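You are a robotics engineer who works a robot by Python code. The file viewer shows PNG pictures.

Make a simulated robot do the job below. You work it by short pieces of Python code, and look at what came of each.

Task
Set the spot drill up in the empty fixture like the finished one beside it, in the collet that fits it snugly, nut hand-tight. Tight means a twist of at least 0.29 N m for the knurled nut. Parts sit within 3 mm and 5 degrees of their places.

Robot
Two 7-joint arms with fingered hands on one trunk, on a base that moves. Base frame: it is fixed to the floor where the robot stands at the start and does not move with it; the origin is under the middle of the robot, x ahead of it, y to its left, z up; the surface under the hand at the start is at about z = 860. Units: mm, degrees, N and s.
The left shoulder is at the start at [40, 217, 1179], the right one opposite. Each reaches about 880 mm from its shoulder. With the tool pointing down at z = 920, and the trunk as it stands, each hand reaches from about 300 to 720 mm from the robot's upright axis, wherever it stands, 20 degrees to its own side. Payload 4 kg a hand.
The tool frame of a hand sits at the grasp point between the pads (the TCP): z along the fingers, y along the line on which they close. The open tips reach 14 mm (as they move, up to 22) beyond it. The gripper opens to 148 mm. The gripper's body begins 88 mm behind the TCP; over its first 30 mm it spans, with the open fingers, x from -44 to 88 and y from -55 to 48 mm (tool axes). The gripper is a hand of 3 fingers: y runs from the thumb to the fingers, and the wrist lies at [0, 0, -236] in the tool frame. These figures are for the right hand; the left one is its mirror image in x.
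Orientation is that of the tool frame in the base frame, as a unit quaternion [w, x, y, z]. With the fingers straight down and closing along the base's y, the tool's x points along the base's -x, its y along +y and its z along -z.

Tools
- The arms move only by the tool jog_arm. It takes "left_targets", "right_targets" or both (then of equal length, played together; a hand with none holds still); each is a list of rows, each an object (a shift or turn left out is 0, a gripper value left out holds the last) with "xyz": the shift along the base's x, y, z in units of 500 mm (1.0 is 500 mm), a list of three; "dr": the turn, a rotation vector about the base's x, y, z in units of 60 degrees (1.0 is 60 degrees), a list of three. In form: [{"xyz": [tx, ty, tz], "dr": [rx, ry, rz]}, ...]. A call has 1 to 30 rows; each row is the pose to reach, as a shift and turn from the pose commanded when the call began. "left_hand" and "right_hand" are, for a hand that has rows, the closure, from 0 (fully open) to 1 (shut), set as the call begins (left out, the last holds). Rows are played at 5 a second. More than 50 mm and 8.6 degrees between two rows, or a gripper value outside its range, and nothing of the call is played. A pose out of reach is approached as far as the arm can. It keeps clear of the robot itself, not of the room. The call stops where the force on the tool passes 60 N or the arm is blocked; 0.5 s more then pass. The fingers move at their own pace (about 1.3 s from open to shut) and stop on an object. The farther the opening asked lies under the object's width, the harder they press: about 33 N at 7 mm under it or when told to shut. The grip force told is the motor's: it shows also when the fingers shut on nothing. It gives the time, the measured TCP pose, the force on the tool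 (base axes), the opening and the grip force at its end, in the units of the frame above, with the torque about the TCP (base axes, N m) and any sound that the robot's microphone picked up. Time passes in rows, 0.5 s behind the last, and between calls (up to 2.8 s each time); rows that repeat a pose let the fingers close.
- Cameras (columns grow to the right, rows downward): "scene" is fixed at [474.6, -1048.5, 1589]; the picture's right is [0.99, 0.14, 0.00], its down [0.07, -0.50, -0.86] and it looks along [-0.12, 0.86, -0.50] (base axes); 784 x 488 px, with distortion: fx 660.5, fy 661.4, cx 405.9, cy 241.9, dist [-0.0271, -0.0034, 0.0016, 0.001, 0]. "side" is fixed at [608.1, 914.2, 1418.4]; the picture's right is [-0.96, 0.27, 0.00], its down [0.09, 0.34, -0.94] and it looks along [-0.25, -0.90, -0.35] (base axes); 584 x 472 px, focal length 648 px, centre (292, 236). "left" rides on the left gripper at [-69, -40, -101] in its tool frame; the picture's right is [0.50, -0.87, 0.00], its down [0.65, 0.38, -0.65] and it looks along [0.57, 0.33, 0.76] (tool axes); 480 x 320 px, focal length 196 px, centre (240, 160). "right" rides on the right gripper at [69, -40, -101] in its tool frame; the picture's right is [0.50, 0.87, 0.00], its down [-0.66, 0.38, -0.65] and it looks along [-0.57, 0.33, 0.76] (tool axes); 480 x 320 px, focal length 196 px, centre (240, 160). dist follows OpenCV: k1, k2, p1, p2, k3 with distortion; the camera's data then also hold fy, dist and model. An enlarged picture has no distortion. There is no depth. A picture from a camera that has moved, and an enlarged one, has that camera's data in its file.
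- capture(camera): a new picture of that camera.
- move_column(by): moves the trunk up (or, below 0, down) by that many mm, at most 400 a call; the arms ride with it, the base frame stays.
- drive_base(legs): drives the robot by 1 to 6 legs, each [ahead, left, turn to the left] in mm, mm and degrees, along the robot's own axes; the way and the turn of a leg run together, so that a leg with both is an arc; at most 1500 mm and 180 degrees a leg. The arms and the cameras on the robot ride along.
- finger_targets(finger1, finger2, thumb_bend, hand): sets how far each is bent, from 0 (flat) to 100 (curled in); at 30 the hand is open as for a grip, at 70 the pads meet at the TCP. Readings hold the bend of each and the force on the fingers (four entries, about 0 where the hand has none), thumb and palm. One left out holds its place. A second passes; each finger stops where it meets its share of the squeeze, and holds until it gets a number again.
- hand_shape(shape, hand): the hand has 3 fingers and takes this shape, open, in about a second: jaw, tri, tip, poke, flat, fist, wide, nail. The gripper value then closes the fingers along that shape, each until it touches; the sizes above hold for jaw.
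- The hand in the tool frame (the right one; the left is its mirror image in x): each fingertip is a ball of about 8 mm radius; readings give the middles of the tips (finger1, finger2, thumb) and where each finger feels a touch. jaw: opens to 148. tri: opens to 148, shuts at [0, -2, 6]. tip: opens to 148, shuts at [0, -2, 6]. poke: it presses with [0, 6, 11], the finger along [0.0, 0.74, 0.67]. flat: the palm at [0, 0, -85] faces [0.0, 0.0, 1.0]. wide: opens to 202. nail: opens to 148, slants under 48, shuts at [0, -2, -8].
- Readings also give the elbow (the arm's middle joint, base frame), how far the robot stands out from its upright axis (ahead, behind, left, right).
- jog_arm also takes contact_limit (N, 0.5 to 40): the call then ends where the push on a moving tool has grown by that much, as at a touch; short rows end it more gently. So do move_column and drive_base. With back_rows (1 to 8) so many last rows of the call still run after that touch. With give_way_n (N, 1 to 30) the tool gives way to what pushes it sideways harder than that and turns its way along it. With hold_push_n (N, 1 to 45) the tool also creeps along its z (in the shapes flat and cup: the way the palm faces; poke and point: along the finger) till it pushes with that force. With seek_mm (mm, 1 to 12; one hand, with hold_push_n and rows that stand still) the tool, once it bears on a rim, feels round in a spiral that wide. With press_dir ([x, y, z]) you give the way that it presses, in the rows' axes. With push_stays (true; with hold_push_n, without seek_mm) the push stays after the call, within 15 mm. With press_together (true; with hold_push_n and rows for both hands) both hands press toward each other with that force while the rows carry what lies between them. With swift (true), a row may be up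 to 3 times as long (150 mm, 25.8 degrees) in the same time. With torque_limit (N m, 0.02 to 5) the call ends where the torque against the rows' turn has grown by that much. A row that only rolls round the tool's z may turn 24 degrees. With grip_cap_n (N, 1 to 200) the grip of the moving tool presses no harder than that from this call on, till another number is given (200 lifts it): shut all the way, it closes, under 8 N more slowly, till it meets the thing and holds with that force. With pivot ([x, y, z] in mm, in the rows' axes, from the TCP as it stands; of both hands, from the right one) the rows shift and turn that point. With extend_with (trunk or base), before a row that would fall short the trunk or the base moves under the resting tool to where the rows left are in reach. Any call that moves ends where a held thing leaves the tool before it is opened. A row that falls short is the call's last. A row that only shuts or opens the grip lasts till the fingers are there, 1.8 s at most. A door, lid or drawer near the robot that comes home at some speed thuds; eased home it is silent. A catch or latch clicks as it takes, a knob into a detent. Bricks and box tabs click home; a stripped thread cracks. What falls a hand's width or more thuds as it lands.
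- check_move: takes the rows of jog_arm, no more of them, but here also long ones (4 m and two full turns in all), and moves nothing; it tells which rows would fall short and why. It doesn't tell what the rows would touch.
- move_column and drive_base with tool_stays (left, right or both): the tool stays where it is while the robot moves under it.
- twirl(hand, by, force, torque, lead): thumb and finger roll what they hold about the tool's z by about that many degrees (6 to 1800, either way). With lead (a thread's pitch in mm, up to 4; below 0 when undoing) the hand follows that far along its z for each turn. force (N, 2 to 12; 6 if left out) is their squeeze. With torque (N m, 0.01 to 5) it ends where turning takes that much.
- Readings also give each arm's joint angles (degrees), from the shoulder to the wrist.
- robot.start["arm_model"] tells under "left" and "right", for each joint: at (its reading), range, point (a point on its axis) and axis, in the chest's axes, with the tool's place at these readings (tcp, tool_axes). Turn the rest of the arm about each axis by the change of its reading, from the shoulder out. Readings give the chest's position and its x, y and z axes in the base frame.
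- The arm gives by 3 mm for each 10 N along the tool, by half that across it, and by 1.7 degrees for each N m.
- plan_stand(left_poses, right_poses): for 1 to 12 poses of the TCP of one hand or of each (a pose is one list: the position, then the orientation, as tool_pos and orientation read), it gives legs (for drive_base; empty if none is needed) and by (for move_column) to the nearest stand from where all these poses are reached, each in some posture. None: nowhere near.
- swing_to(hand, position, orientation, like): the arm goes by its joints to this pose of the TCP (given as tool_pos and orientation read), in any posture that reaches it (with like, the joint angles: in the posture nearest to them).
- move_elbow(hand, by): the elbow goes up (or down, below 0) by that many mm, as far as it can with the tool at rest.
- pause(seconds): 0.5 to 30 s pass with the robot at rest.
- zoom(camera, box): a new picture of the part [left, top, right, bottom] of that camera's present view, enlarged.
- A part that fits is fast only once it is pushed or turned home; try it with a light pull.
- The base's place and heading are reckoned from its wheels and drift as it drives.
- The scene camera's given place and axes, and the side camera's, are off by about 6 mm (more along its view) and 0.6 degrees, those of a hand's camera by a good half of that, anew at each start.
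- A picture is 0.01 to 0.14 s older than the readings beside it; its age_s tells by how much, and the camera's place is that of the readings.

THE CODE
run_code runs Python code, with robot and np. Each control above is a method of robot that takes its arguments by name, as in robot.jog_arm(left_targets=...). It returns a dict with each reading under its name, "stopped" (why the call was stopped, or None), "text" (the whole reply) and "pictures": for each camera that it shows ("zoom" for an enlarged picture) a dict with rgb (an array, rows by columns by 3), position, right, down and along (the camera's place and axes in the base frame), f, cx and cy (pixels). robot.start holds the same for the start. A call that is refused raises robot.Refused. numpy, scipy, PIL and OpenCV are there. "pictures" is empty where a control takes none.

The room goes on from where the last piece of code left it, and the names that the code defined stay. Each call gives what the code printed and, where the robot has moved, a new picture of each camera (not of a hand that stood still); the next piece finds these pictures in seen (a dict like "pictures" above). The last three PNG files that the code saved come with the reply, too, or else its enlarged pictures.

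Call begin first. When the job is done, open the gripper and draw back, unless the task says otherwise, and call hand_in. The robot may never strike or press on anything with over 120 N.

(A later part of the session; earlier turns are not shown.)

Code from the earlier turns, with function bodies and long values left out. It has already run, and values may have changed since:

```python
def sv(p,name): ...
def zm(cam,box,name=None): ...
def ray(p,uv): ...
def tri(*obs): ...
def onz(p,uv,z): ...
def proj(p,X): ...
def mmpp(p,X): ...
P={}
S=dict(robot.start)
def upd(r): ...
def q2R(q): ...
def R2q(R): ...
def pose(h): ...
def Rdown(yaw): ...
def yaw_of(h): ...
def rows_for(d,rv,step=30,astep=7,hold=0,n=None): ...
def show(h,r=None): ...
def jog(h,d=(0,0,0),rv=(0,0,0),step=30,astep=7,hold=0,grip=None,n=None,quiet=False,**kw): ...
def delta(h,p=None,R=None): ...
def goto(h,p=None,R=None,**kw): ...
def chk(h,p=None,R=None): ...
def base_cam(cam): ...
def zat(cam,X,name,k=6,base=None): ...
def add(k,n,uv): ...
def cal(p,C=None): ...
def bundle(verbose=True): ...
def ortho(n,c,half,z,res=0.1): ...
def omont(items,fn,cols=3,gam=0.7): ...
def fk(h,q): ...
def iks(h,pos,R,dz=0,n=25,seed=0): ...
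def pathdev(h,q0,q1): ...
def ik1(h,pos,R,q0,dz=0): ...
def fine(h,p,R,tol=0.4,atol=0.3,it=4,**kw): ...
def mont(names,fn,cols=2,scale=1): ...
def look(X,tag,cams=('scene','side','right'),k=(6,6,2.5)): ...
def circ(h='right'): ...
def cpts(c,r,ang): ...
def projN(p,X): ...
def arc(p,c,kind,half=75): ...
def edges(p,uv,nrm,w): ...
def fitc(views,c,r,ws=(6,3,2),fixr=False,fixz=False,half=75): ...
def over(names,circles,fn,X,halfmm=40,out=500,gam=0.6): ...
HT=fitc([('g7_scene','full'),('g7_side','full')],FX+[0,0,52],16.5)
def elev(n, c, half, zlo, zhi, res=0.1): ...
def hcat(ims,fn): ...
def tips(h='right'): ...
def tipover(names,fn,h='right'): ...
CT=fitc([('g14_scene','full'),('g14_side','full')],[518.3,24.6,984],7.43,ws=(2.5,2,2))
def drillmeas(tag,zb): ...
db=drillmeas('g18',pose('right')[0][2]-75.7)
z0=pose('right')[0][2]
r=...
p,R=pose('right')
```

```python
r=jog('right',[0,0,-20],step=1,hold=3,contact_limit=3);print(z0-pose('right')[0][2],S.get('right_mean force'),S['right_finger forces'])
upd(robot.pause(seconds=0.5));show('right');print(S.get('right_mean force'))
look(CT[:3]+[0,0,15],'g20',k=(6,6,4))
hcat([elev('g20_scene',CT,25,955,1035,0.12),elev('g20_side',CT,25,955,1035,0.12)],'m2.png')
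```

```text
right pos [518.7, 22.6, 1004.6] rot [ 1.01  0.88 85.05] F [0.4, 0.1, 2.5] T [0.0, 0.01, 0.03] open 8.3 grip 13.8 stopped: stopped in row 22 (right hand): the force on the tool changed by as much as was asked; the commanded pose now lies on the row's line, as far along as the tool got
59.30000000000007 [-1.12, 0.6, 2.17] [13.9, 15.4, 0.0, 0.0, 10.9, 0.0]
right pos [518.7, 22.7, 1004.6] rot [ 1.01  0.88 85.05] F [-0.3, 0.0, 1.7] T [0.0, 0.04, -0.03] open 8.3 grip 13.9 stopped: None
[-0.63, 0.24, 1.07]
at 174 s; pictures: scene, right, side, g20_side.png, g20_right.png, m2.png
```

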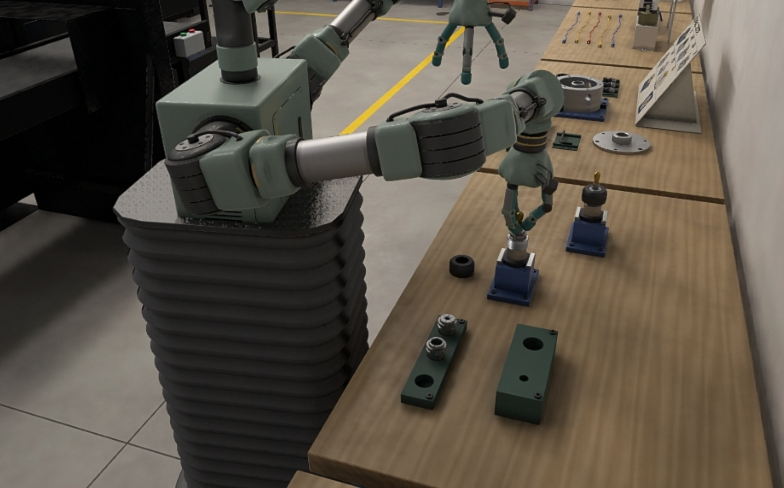

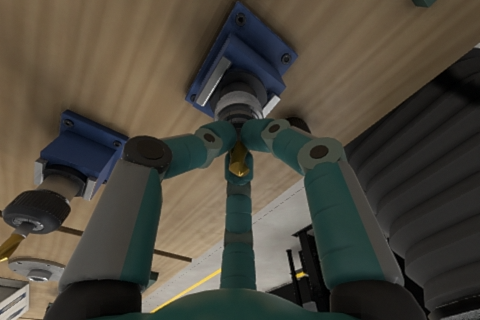

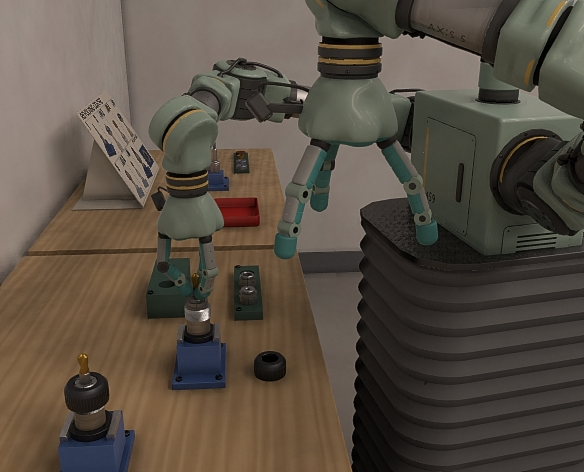

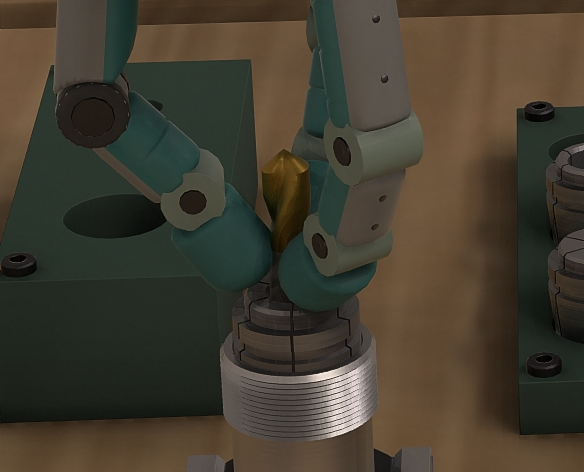

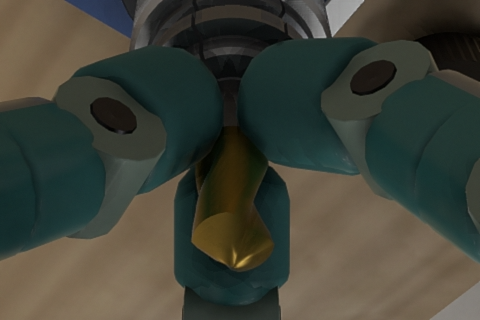

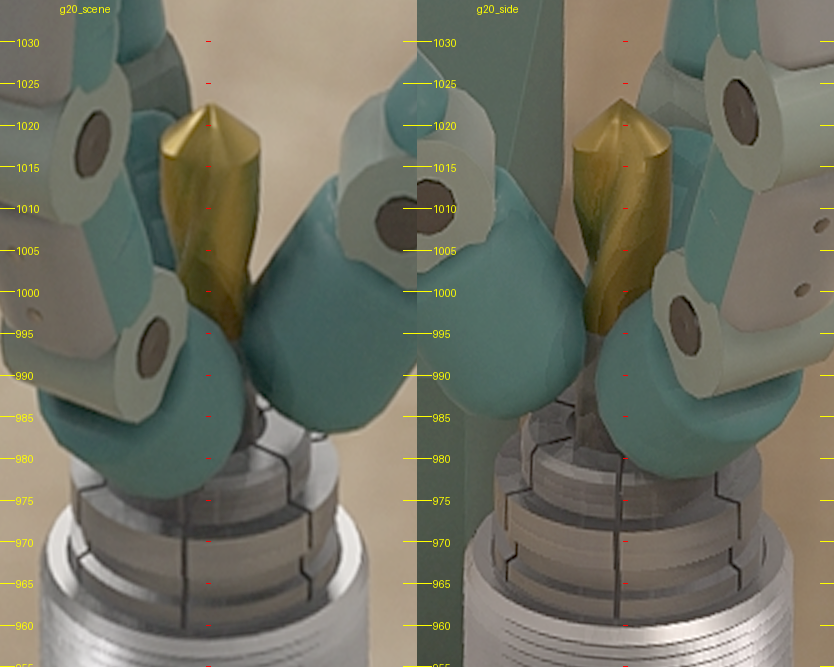

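```python
jog('right',[0,0,0.6],grip=0.72,n=6)
jog('right',[0,0,70],step=8,hold=1,contact_limit=5)
goto('right',None,Rdown(85),hold=1)
look(CT[:3]+[0,0,5],'g21',k=(6,6,4))
hcat([elev('g21_scene',CT,25,945,1035,0.12),elev('g21_side',CT,25,945,1035,0.12)],'m2.png')
bs=cal(dict(base_cam('scene'),cam='scene'));bd=cal(dict(base_cam('side'),cam='side'))
zat('scene',P['nut'],'nut_scene',base=bs);zat('side',P['nut'],'nut_side',base=bd)
NT=fitc([('nut_scene','full'),('nut_side','full')],P['nut'],13.2,ws=(4,3,2))
hcat([elev('nut_scene',NT,32,840,900,0.11),elev('nut_side',NT,32,840,900,0.11)],'m.png')
```

```text
right pos [518.4, 21.3, 1003.2] rot [ 1.01  0.88 85.05] F [0.3, 0.3, 0.5] T [0.02, 0.01, 0.02] open 42.1 grip 0.0 stopped: None
right pos [517.9, 21.5, 1073.2] rot [ 1.01  0.88 85.21] F [-0.9, -0.6, -0.7] T [0.02, 0.01, -0.01] open 42.1 grip 0.1 stopped: None
right pos [517.9, 21.9, 1073.9] rot [ 0.   -0.25 85.06] F [0.1, 0.0, -0.5] T [0.01, -0.02, 0.02] open 42.1 grip 0.0 stopped: None
fit [414.74  64.3  883.75  13.17] median px 0.25
at 180 s; pictures: scene, right, side, g21_right.png, m2.png, m.png
```

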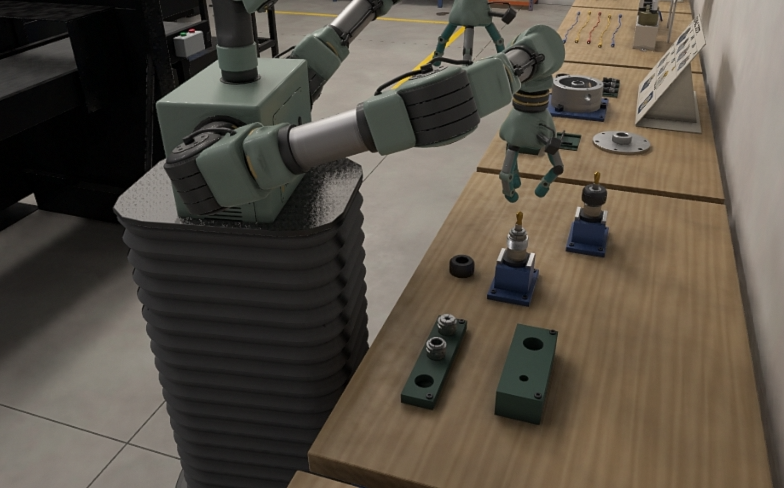

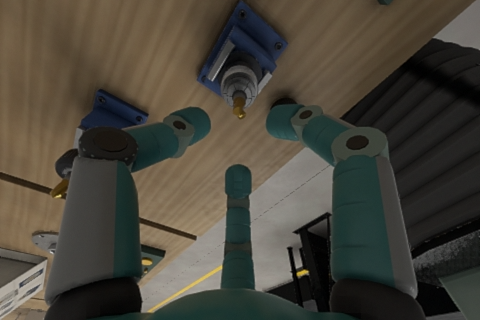

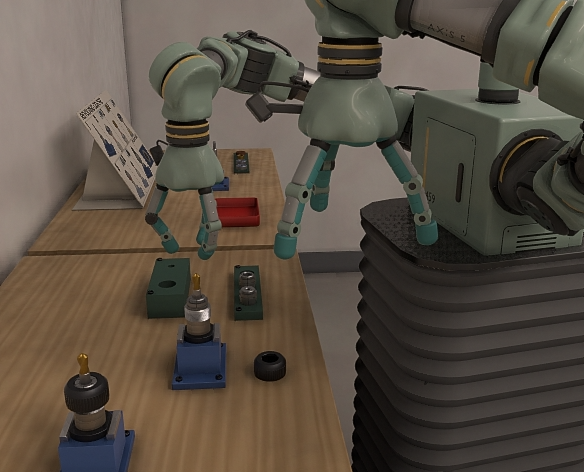

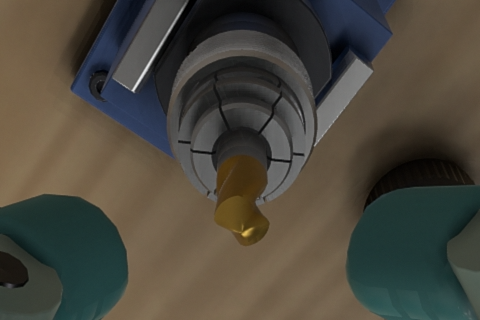

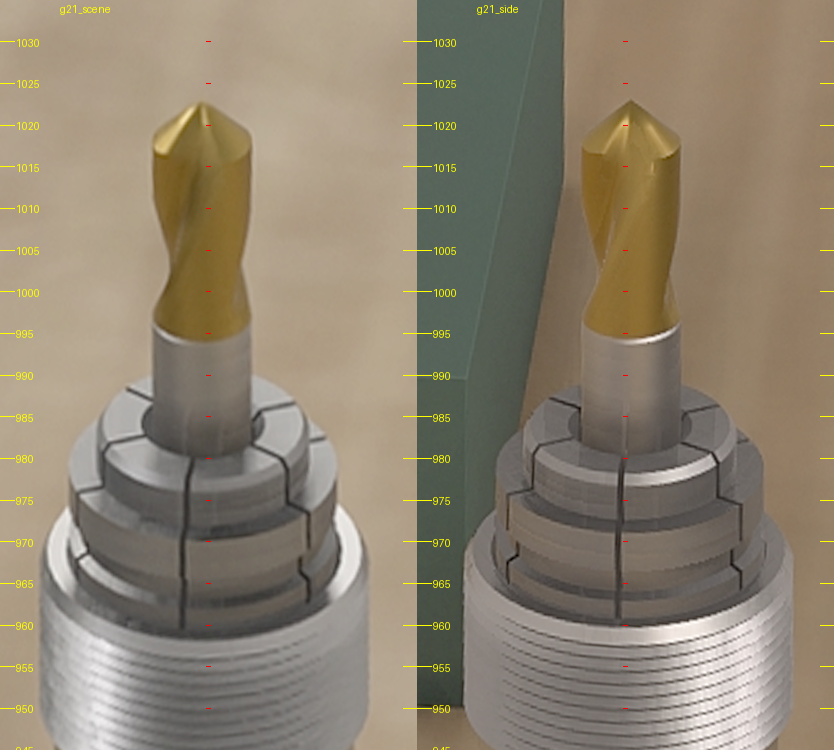

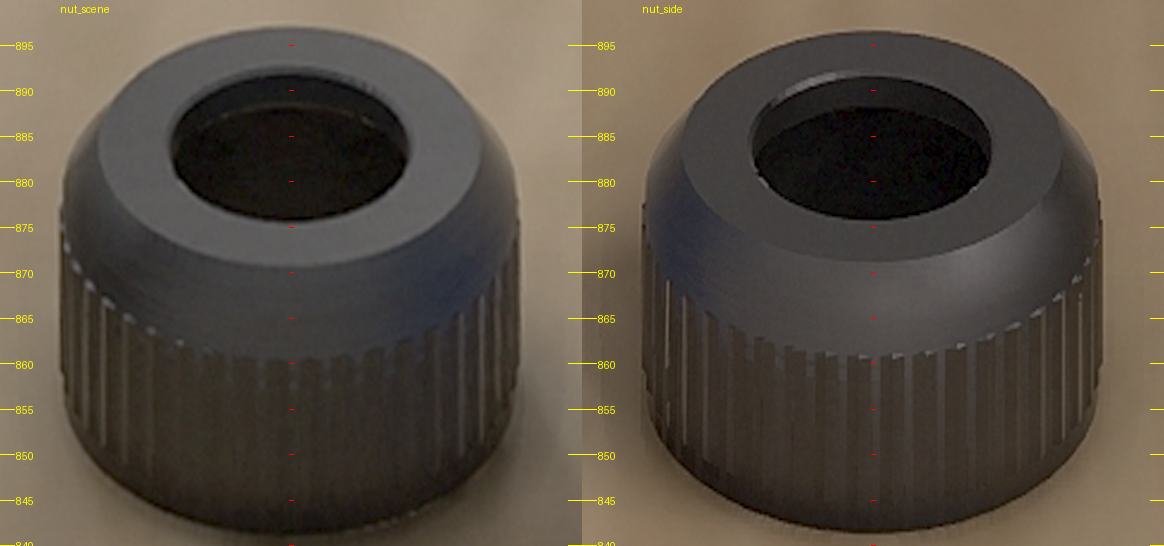

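```python
jog('right',[0,0,20],grip=0.5,hold=1)
jog('right',[-60,20,0],[0,0,164],step=20,astep=8,hold=1)
print(S['right_joint angles'])
goto('right',[NT[0],NT[1],1080],Rdown(249),step=20,hold=1)
print(S['right_joint angles'])
chk('right',[NT[0],NT[1],880],Rdown(249))
```

```text
right pos [517.2, 22.6, 1095.1] rot [ 0.   -0.25 85.06] F [0.5, 0.6, -0.3] T [0.03, 0.02, 0.01] open 74.1 grip 0.0 stopped: None
right pos [458.6, 42.2, 1092.8] rot [  -0.54   -0.27 -111.35] F [-1.0, 0.2, -0.5] T [-0.01, 0.0, 0.0] open 74.1 grip 0.1 stopped: None
[117.4, 5.9, -100.5, 87.3, -94.2, 102.3, -113.0]
right pos [416.4, 63.4, 1081.9] rot [   0.27    0.54 -110.93] F [-0.5, -0.2, 0.5] T [0.05, 0.0, -0.01] open 74.1 grip 0.0 stopped: None
[116.3, 4.7, -97.5, 95.2, -94.7, 99.1, -102.3]
every row is in reach
right fingertips at the last pose, as now bent (base frame): [[448.0, 94.0, 873.0], [420.0, 21.0, 873.0], [371.0, 81.0, 873.0]]
at 187 s; pictures: scene, right, side
```

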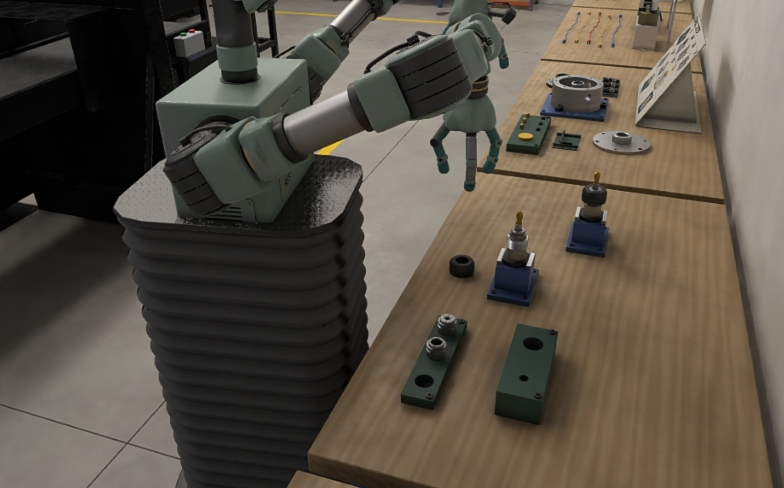

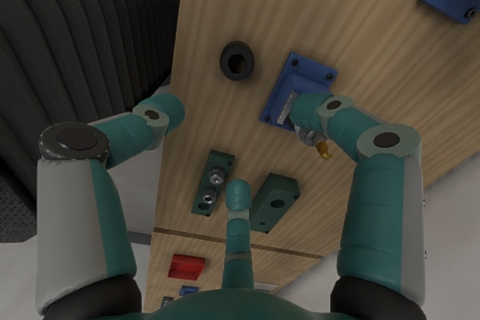

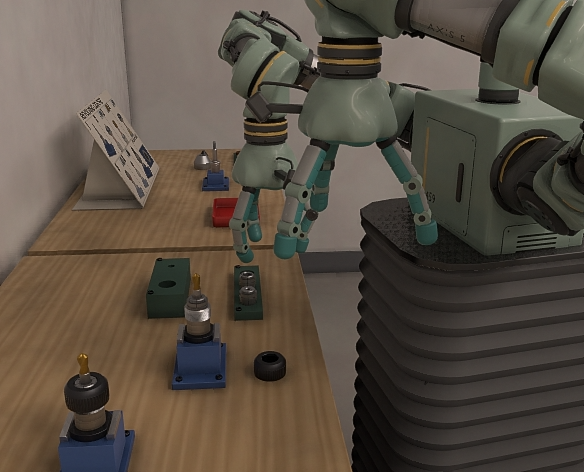

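```python
goto('right',[NT[0],NT[1],960],Rdown(249),step=10,hold=1,contact_limit=6)
goto('right',[NT[0],NT[1],900],Rdown(249),step=6,hold=3,contact_limit=5)
look(NT[:3]+[0,0,15],'g22',k=(4,4,2.5))
c=fitc([('g22_right','full')],NT[:3],13.2,fixz=True,ws=(12,6,3,2))
print(tips())
```

```text
right pos [412.9, 64.3, 960.3] rot [   0.     -0.13 -110.94] F [-0.5, 0.2, -0.7] T [0.01, 0.03, 0.0] open 74.1 grip 0.1 stopped: None
right pos [413.0, 64.3, 898.6] rot [   0.     -0.13 -110.94] F [-0.5, 0.8, 0.6] T [0.04, 0.01, 0.02] open 74.1 grip 0.1 stopped: None
fit [414.25  63.98 883.75  13.19] median px 0.38
[[447.655  93.006 892.692]
 [420.193  20.105 892.381]
 [370.854  81.166 892.324]]
at 196 s; pictures: scene, right, side, g22_scene.png, g22_side.png, g22_right.png
```

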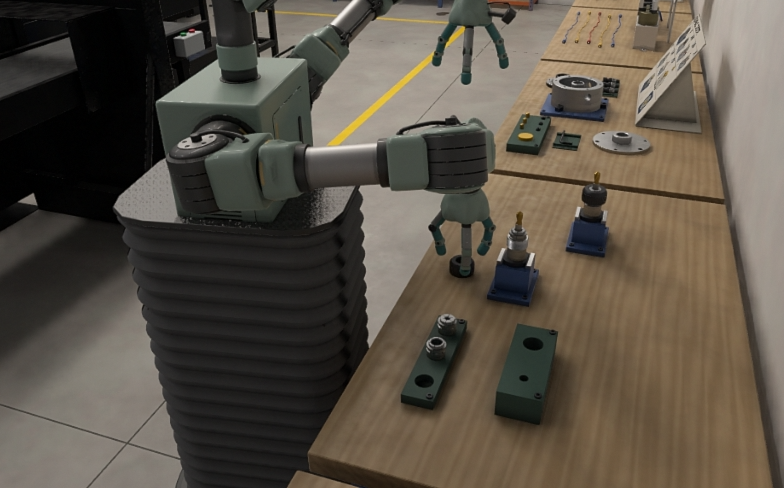

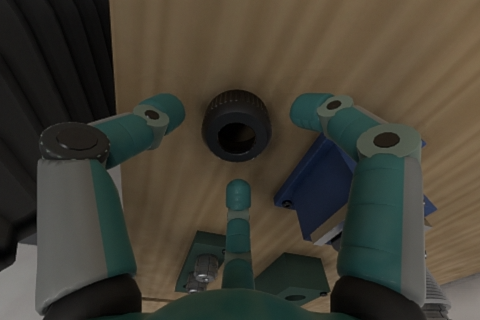

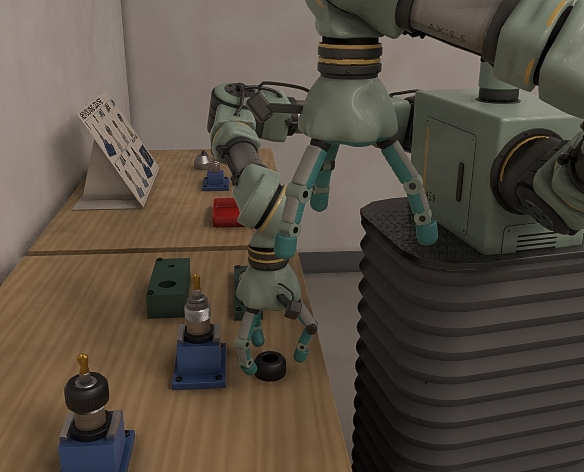

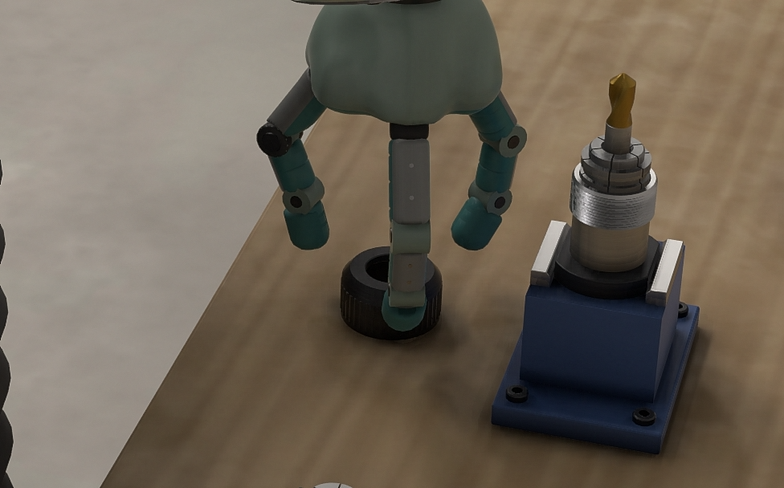

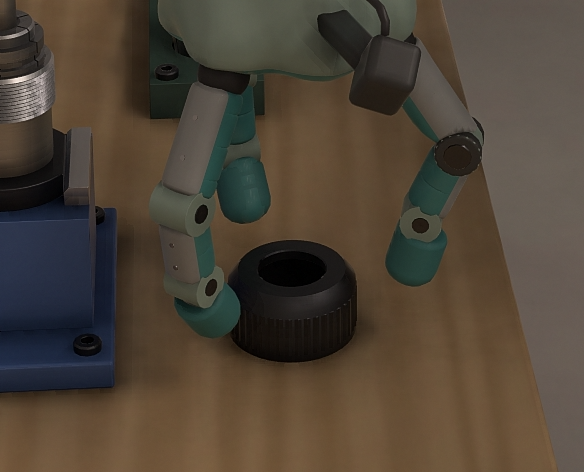

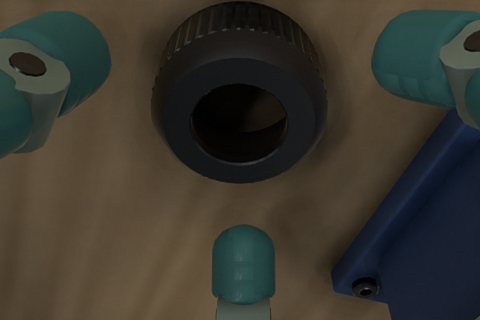

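```python
jog('right',[-0.3,0,-19.5],step=3,hold=3,contact_limit=4)
jog('right',grip=1.0,n=8,grip_cap_n=20)
print(S['right_finger forces'],S.get('right_touch'),circ(),S.get('right_mean force'))
G_nut=pose('right')
look(NT[:3],'g23',cams=('scene','side'),k=(6,6))
jog('right',[0,0,10],step=2.5,hold=3);print(S.get('right_mean force'),S['right_finger forces'])
```

```text
right pos [414.9, 65.8, 878.5] rot [   0.     -0.13 -110.94] F [0.7, 0.1, -1.0] T [0.01, 0.0, 0.02] open 74.1 grip 0.0 stopped: None
right pos [414.9, 65.8, 878.3] rot [   0.     -0.13 -110.94] F [-0.1, 0.0, -0.6] T [-0.03, 0.03, 0.01] open 46.9 grip 19.6 stopped: None
[16.2, 17.1, 0.0, 0.0, 17.0, 0.0] [[20.0, 12.8, 5.2], [-23.3, 12.8, 5.2], [-1.4, -26.6, 5.0]] (array([-1.437, -1.269]), np.float64(29.993763645997433), array([4.9, 5. , 4.9])) [-0.05, 0.0, 0.02]
right pos [414.5, 66.6, 890.7] rot [   0.     -0.13 -110.94] F [0.1, -0.3, -1.6] T [0.01, 0.02, -0.02] open 47.0 grip 20.2 stopped: None
[-0.16, -0.1, -1.4] [16.0, 17.9, 0.0, 0.0, 16.8, 0.0]
at 202 s; pictures: scene, right, side, g23_scene.png, g23_side.png
```

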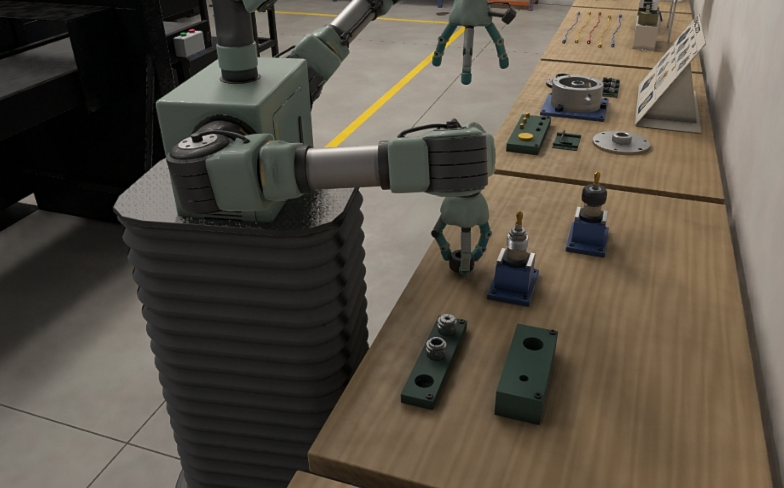

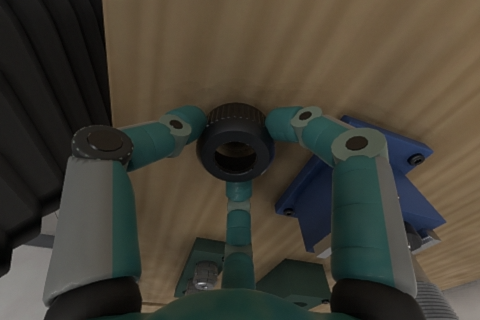

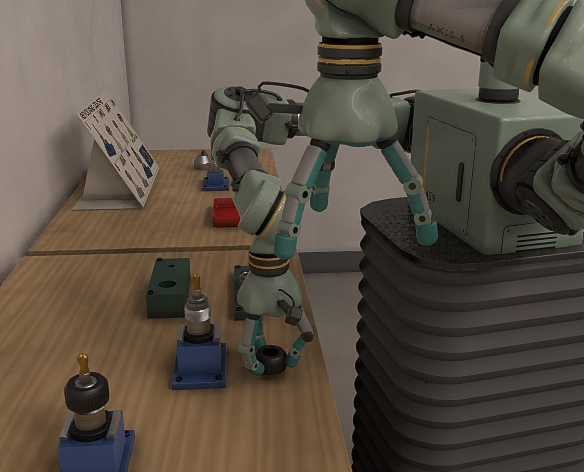

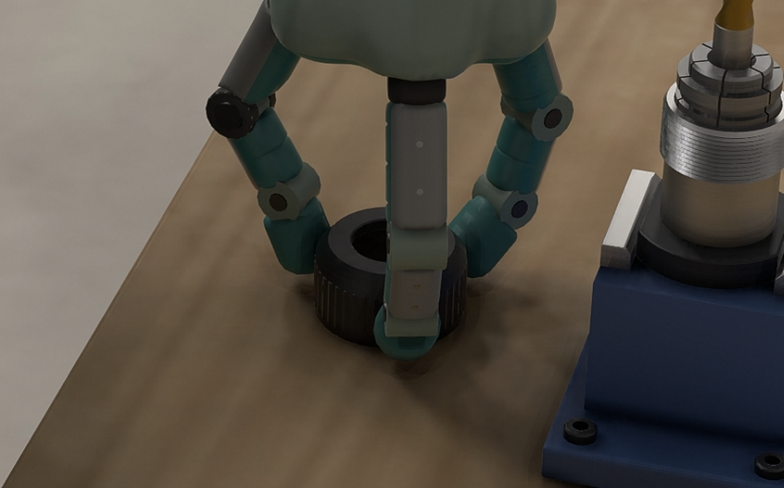

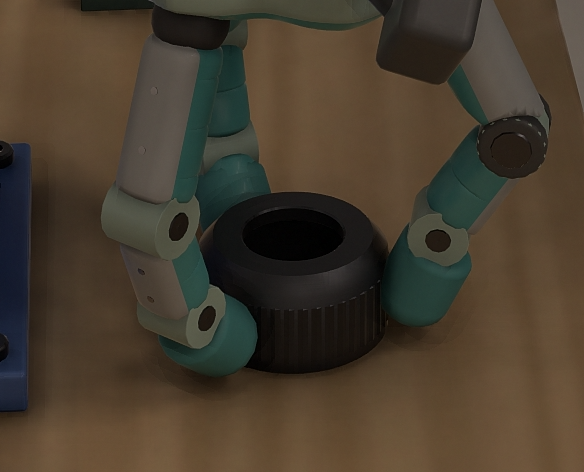

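```python
zat('right',pose('right')[0]+[0,0,3],'n0_right',k=3.5,base=cal(dict(base_cam('right'),cam='right')))
jog('right',[0,0,185],step=15)
goto('right',[HT[0],HT[1]+0.5,1075],Rdown(270),step=15,astep=5,hold=2)
goto('right',[HT[0],HT[1]+0.5,1055],Rdown(270),step=5,hold=3,contact_limit=4)
print(S['right_joint angles'])
p,R=pose('right')
look(p-[0,0,30],'g24',k=(6,5,3.5))
nt=fitc([('g24_scene','full'),('g24_side','full')],p+[0,-1,5.4],13.2,ws=(6,3,2))
over(['g24_scene','g24_side'],[nt,np.r_[HT[:2],nt[2],21]],'m.png',p,halfmm=40,out=600)
```

```text
right pos [415.4, 63.6, 1074.9] rot [   0.     -0.13 -110.94] F [0.2, 0.3, -2.1] T [-0.02, 0.0, -0.01] open 46.8 grip 19.6 stopped: None
right pos [518.2, 26.2, 1074.4] rot [ -0.13  -0.13 -90.16] F [-0.7, -0.2, -2.2] T [0.02, -0.01, -0.02] open 46.3 grip 19.4 stopped: None
right pos [517.1, 25.7, 1056.3] rot [  0.25   0.25 -90.  ] F [-0.5, 0.3, -1.7] T [-0.03, -0.01, 0.01] open 46.3 grip 20.1 stopped: None
[112.7, 5.7, -104.9, 77.7, -96.0, 99.9, -143.1]
fit [ 518.4    25.11 1060.06   13.07] median px 0.26
at 209 s; pictures: scene, right, side, g24_side.png, g24_right.png, m.png
```

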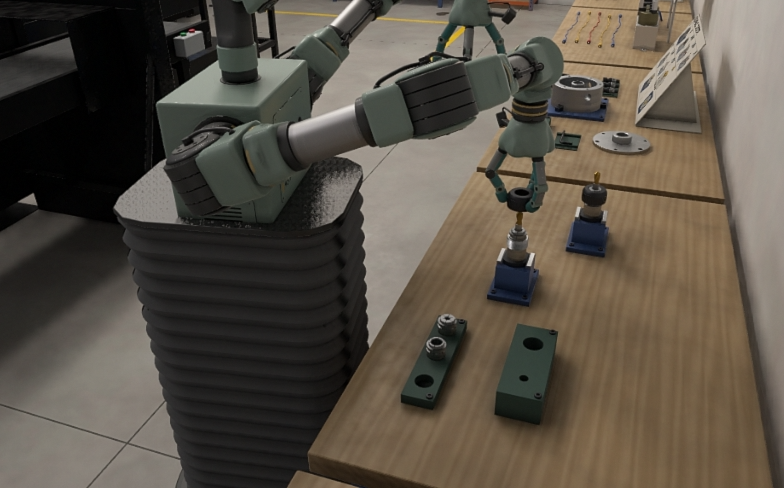

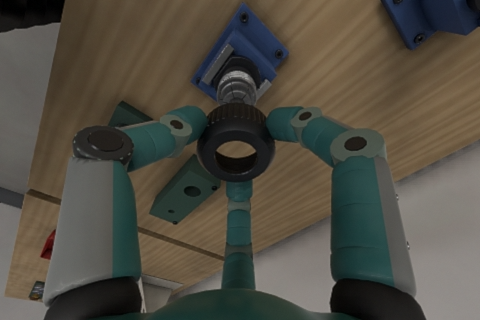

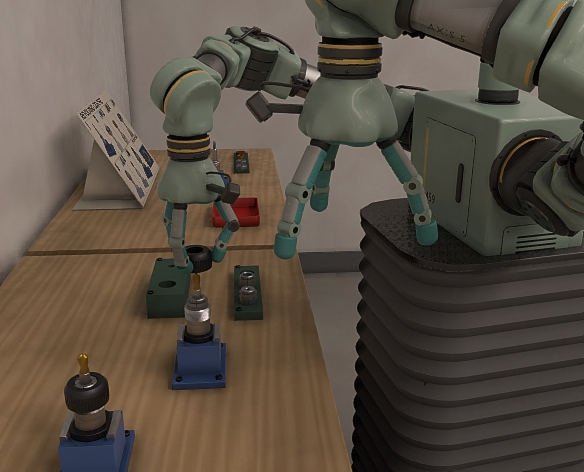

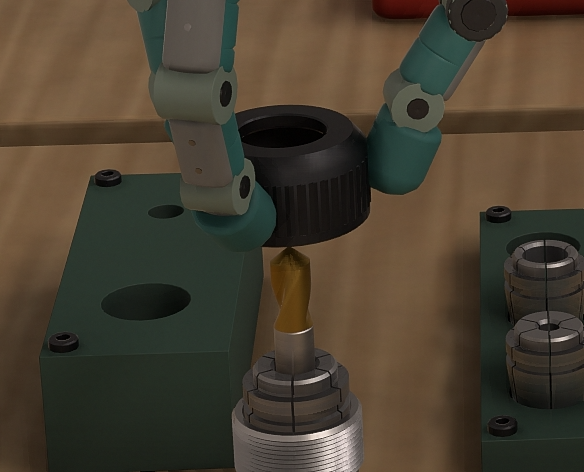

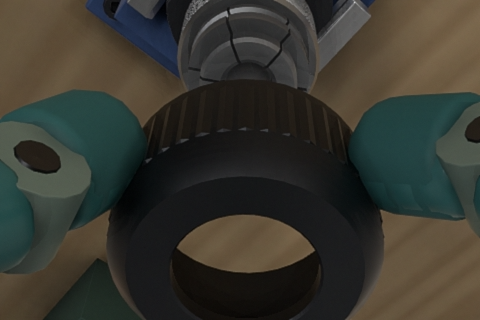

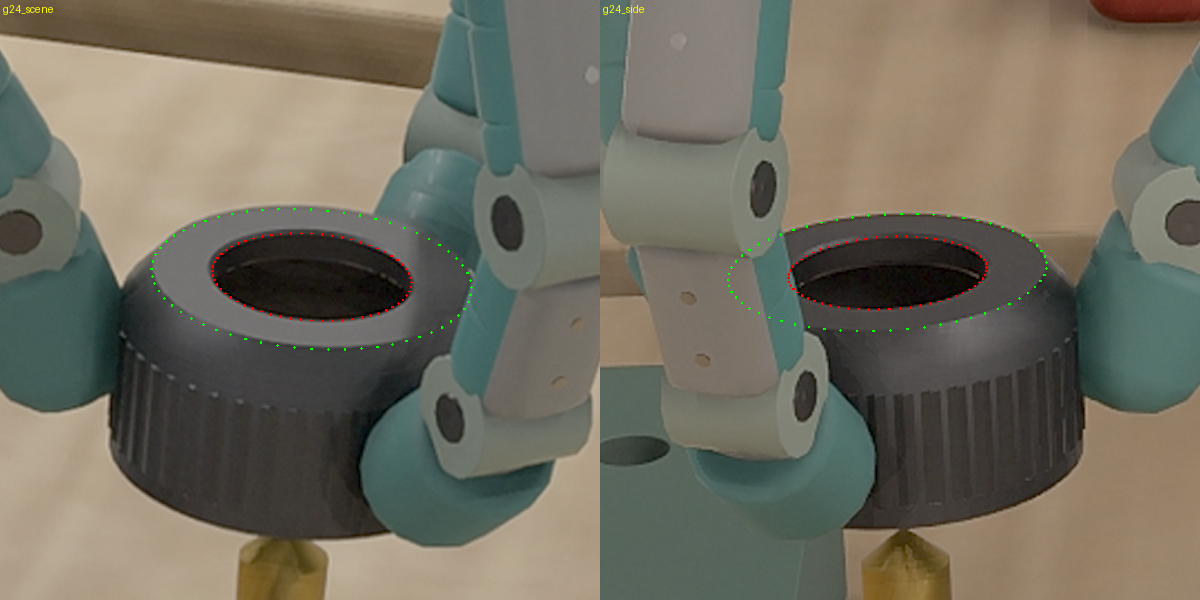

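```python
jog('right',[0,-0.4,-56],step=4,hold=3,contact_limit=3)
p,R=pose('right')
look(p-[0,0,15],'g25',k=(6,6,3.5))
nt=fitc([('g25_scene','full'),('g25_side','full')],p+[1.2,-0.6,3.8],13.2,ws=(6,3,2))
over(['g25_scene','g25_side'],[nt,np.r_[HT[:2],nt[2],21],np.r_[HT[:3],20]],'m.png',p-[0,0,15],halfmm=40,out=600)
```

```text
right pos [517.9, 24.9, 998.1] rot [  0.25   0.25 -90.  ] F [1.4, 0.4, -1.7] T [-0.01, 0.0, -0.03] open 46.3 grip 20.1 stopped: None
fit [ 518.71   24.21 1002.85   13.1 ] median px 0.29
at 213 s; pictures: scene, right, side, g25_side.png, g25_right.png, m.png
```

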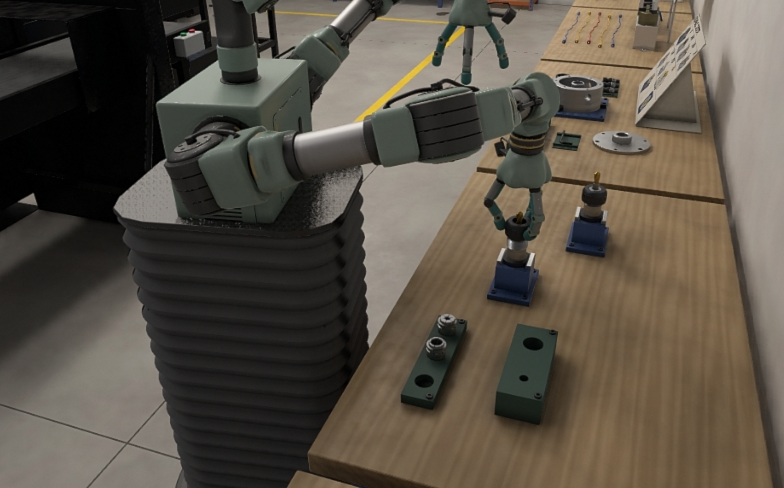

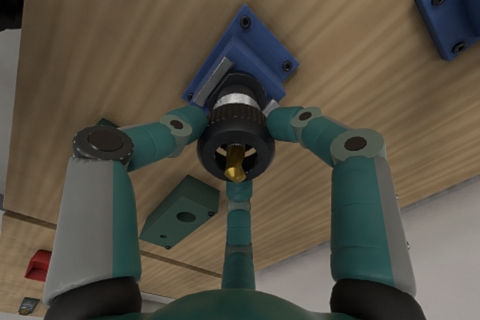

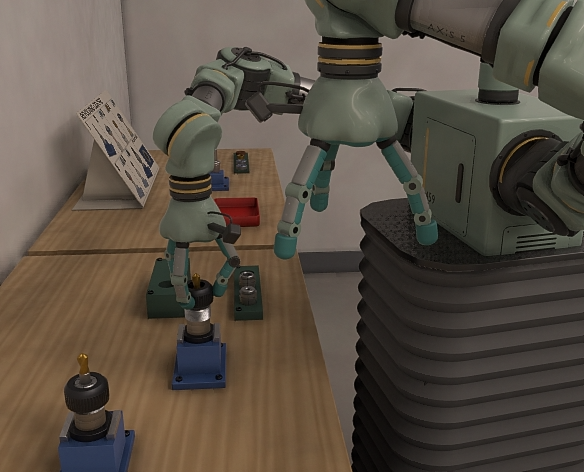

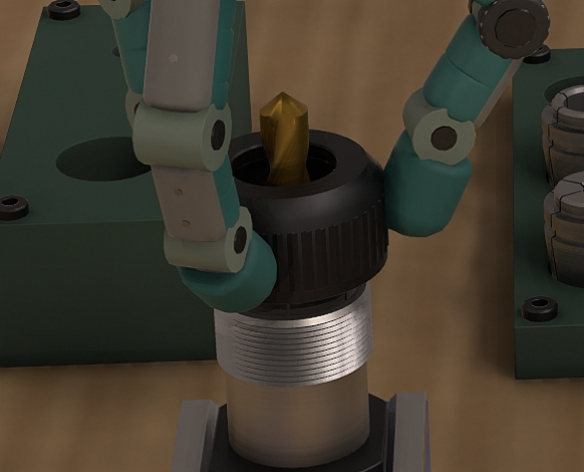

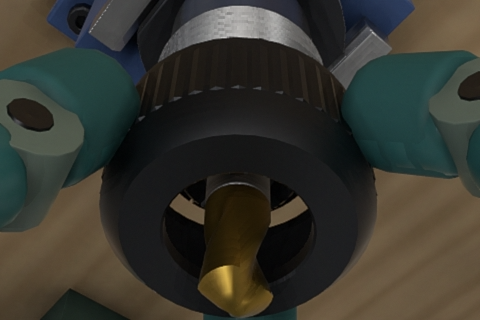

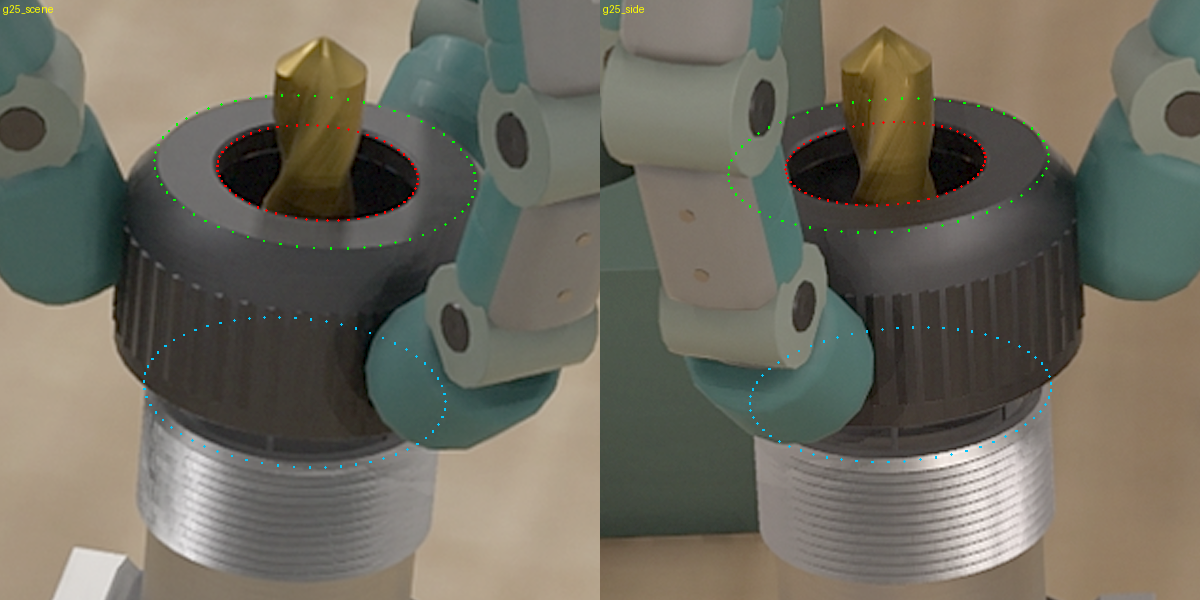

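```python
jog('right',[-0.3,0.3,-20],step=1,hold=2,contact_limit=5)
upd(robot.pause(seconds=0.5));show('right');print(S.get('right_mean force'));print(S['text'])
def nutmeas(tag,zg):
    look([HT[0],HT[1],980],tag,k=(6,6,3.5))
    nt=fitc([(tag+'_scene','full'),(tag+'_side','full')],[HT[0],HT[1],zg],21,ws=(4,3,2))
    over([tag+'_scene',tag+'_side'],[nt,np.r_[HT[:2],952,20]],'m.png',[HT[0],HT[1],980],halfmm=45,out=600)
    return nt
nt=nutmeas('g26',pose('right')[0][2]+4.6)
```

```text
right pos [518.3, 25.2, 983.3] rot [  0.13   0.38 -89.92] F [-0.5, -2.2, -0.5] T [0.03, 0.03, 0.02] open 46.3 grip 20.4 stopped: stopped in row 20 (right hand): the force on the tool changed by as much as was asked; the commanded pose now lies on the row's line, as far along as the tool got
right pos [518.3, 25.2, 983.3] rot [  0.13   0.38 -90.  ] F [-2.3, -0.9, -1.4] T [0.0, 0.04, -0.01] open 46.3 grip 19.5 stopped: None
[-1.34, -0.6, -1.17]
time: 218.1
left_tool_pos: [397.4, 331.7, 1199.1]
left_orientation: [0.0, 0.001, 1.0, -0.003]
left_force: [-0.8, -1.2, -0.1]
left_mean force: [0.26, 0.13, 0.06]
left_ft_torque: [0.0, -0.02, 0.02]
left_opening: 148.0
left_grasp_force: 0.1
left_shape: jaw
left_bend: [30.0, 30.0, 30.0]
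left_finger forces: [0.0, 0.0, 0.1, 0.0, 0.0, 0.1]
left_fingertips: [[-71.1, 41.1, 5.9], [70.6, 41.6, 5.5], [-0.3, -82.4, 4.9]]
left_joint angles: [138.8, 56.5, -107.7, 103.6, -109.6, 135.5, -93.1]
left_elbow: [193.7, 506.3, 1341.9]
right_tool_pos: [518.3, 25.2, 983.3]
right_orientation: [-0.003, 0.707, 0.707, 0.001]
right_force: [-2.3, -0.9, -1.4]
right_mean force: [-1.34, -0.6, -1.17]
right_ft_torque: [0.0, 0.04, -0.01]
right_opening: 46.3
right_grasp_force: 19.5
right_shape: tri
right_bend: [59.0, 58.0, 57.0]
right_finger forces: [16.1, 19.9, 0.0, 0.0, 17.9, 0.0]
right_fingertips: [[24.0, 13.9, 6.5], [-25.7, 15.8, 5.6], [-0.1, -29.5, 4.9]]
right_touch: [[19.0, 12.3, 4.5], [-23.7, 13.0, 5.2], [-0.4, -25.6, 4.7]]
right_joint angles: [105.7, 6.0, -106.8, 80.9, -99.6, 92.9, -137.0]
right_elbow: [394.8, -225.4, 1271.2]
trunk travel left (down, up): [-350.0, 156.0]
robot x, y, heading: [-3.9, 3.5, 0.0]
stands out: [579.0, 276.0, 582.0, 294.0]
chest position: [5.4, 1.1, 1179.1]
chest axes: [[1.0, 0.0, -0.0042], [0.0, 1.0, -0.0015], [0.0042, 0.0015, 1.0]]
fit [518.39  24.82 988.34  21.02] median px 0.24
at 218 s; pictures: scene, right, side, g26_side.png, g26_right.png, m.png
```

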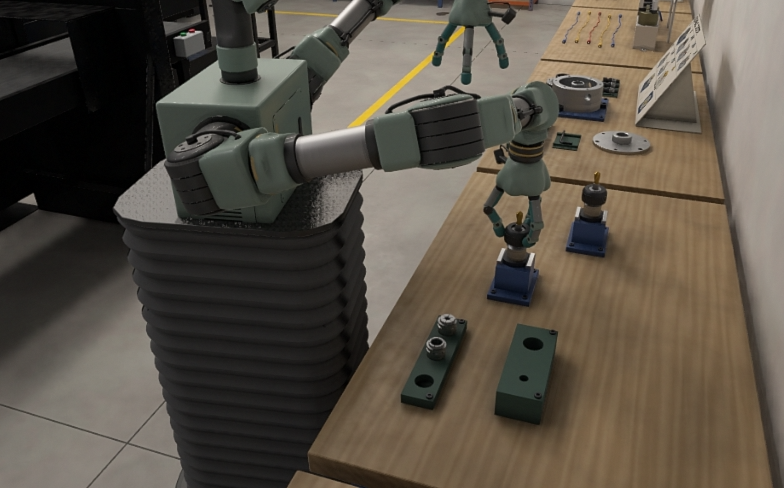

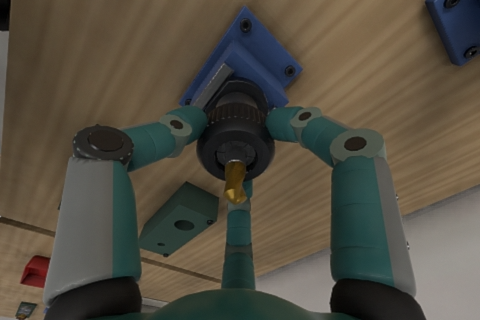

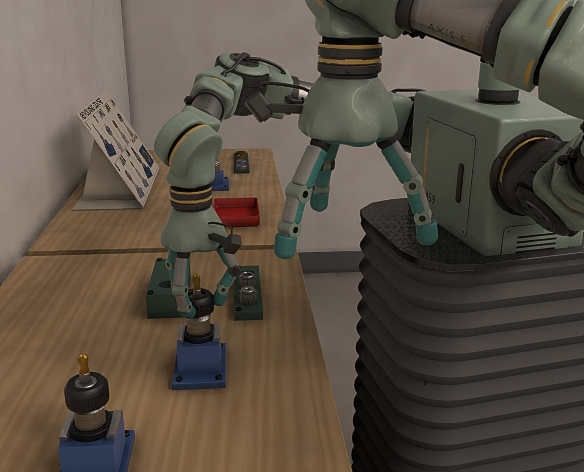

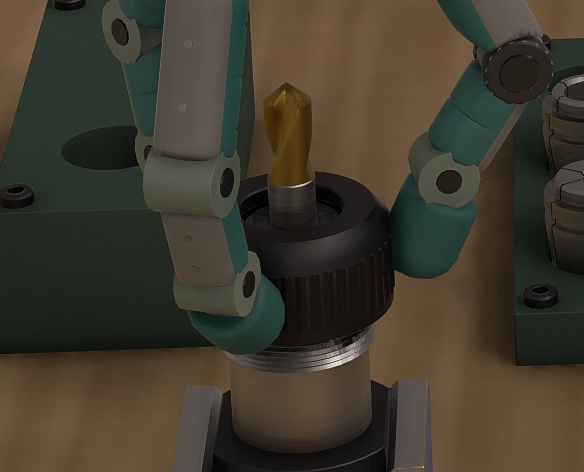

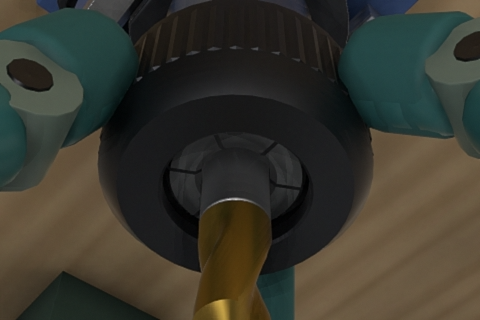

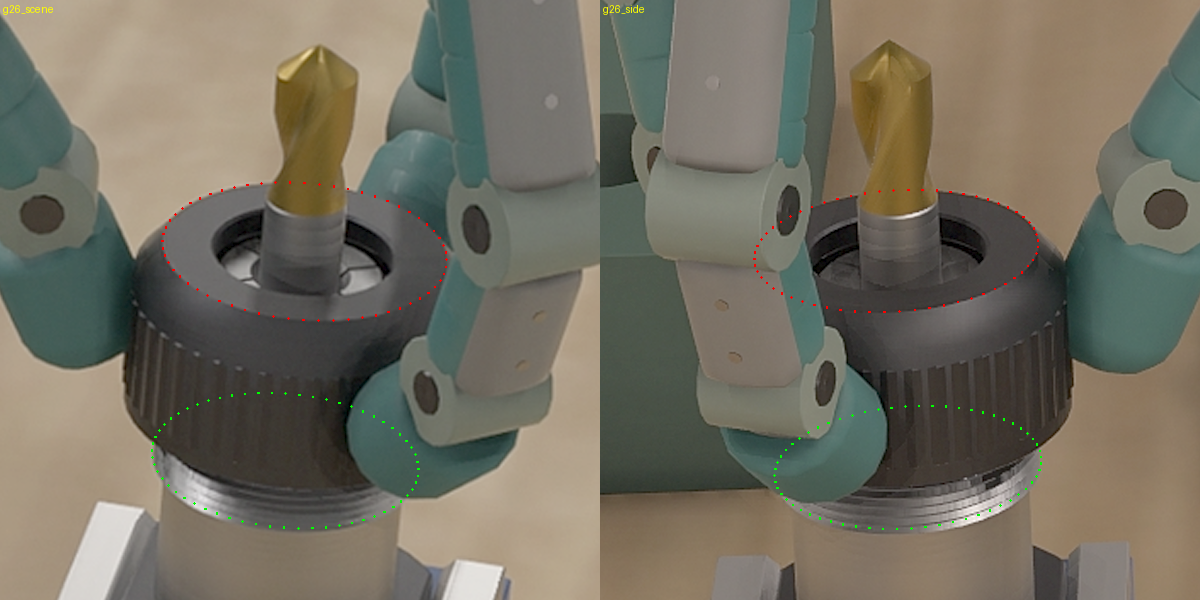

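```python
def yaw7():
    return S['right_joint angles'][6]
def turn(deg,astep=8,dz=0,**kw):
    r=jog('right',[0,0,dz],[0,0,deg],astep=astep,hold=1,**kw)
    extra=[l for l in r['text'].split('\n') if not l.startswith(('left_','right_','time','trunk','robot x','stands','chest'))]
    print('   j7',yaw7(),S['right_finger forces'],extra);return r
r=turn(-90,astep=6,hold_push_n=3,torque_limit=0.2)
if not r['stopped']: r=turn(-90,astep=6,hold_push_n=3,torque_limit=0.2)
nt=nutmeas('g27',987.6)
```

```text
right pos [519.4, 24.4, 982.3] rot [   0.72    0.36 -179.77] F [1.4, -4.0, 1.3] T [-0.12, -0.02, 0.08] open 46.0 grip 19.9 stopped: None
   j7 -47.5 [19.8, 20.9, 0.0, 0.0, 15.8, 0.1] ["right joints allow a turn about the tool's z of: [250.0, -120.0]"]
right pos [517.8, 22.8, 981.7] rot [-0.51  0.76 90.  ] F [-1.1, -7.3, 1.1] T [-0.13, 0.01, 0.04] open 46.4 grip 20.3 stopped: None
   j7 40.1 [19.1, 18.8, 0.0, 0.1, 17.2, 0.0] ["right joints allow a turn about the tool's z of: [160.0, -210.0]"]
fit [518.64  26.22 987.86  21.14] median px 0.65
at 225 s; pictures: scene, right, side, g27_side.png, g27_right.png, m.png
```

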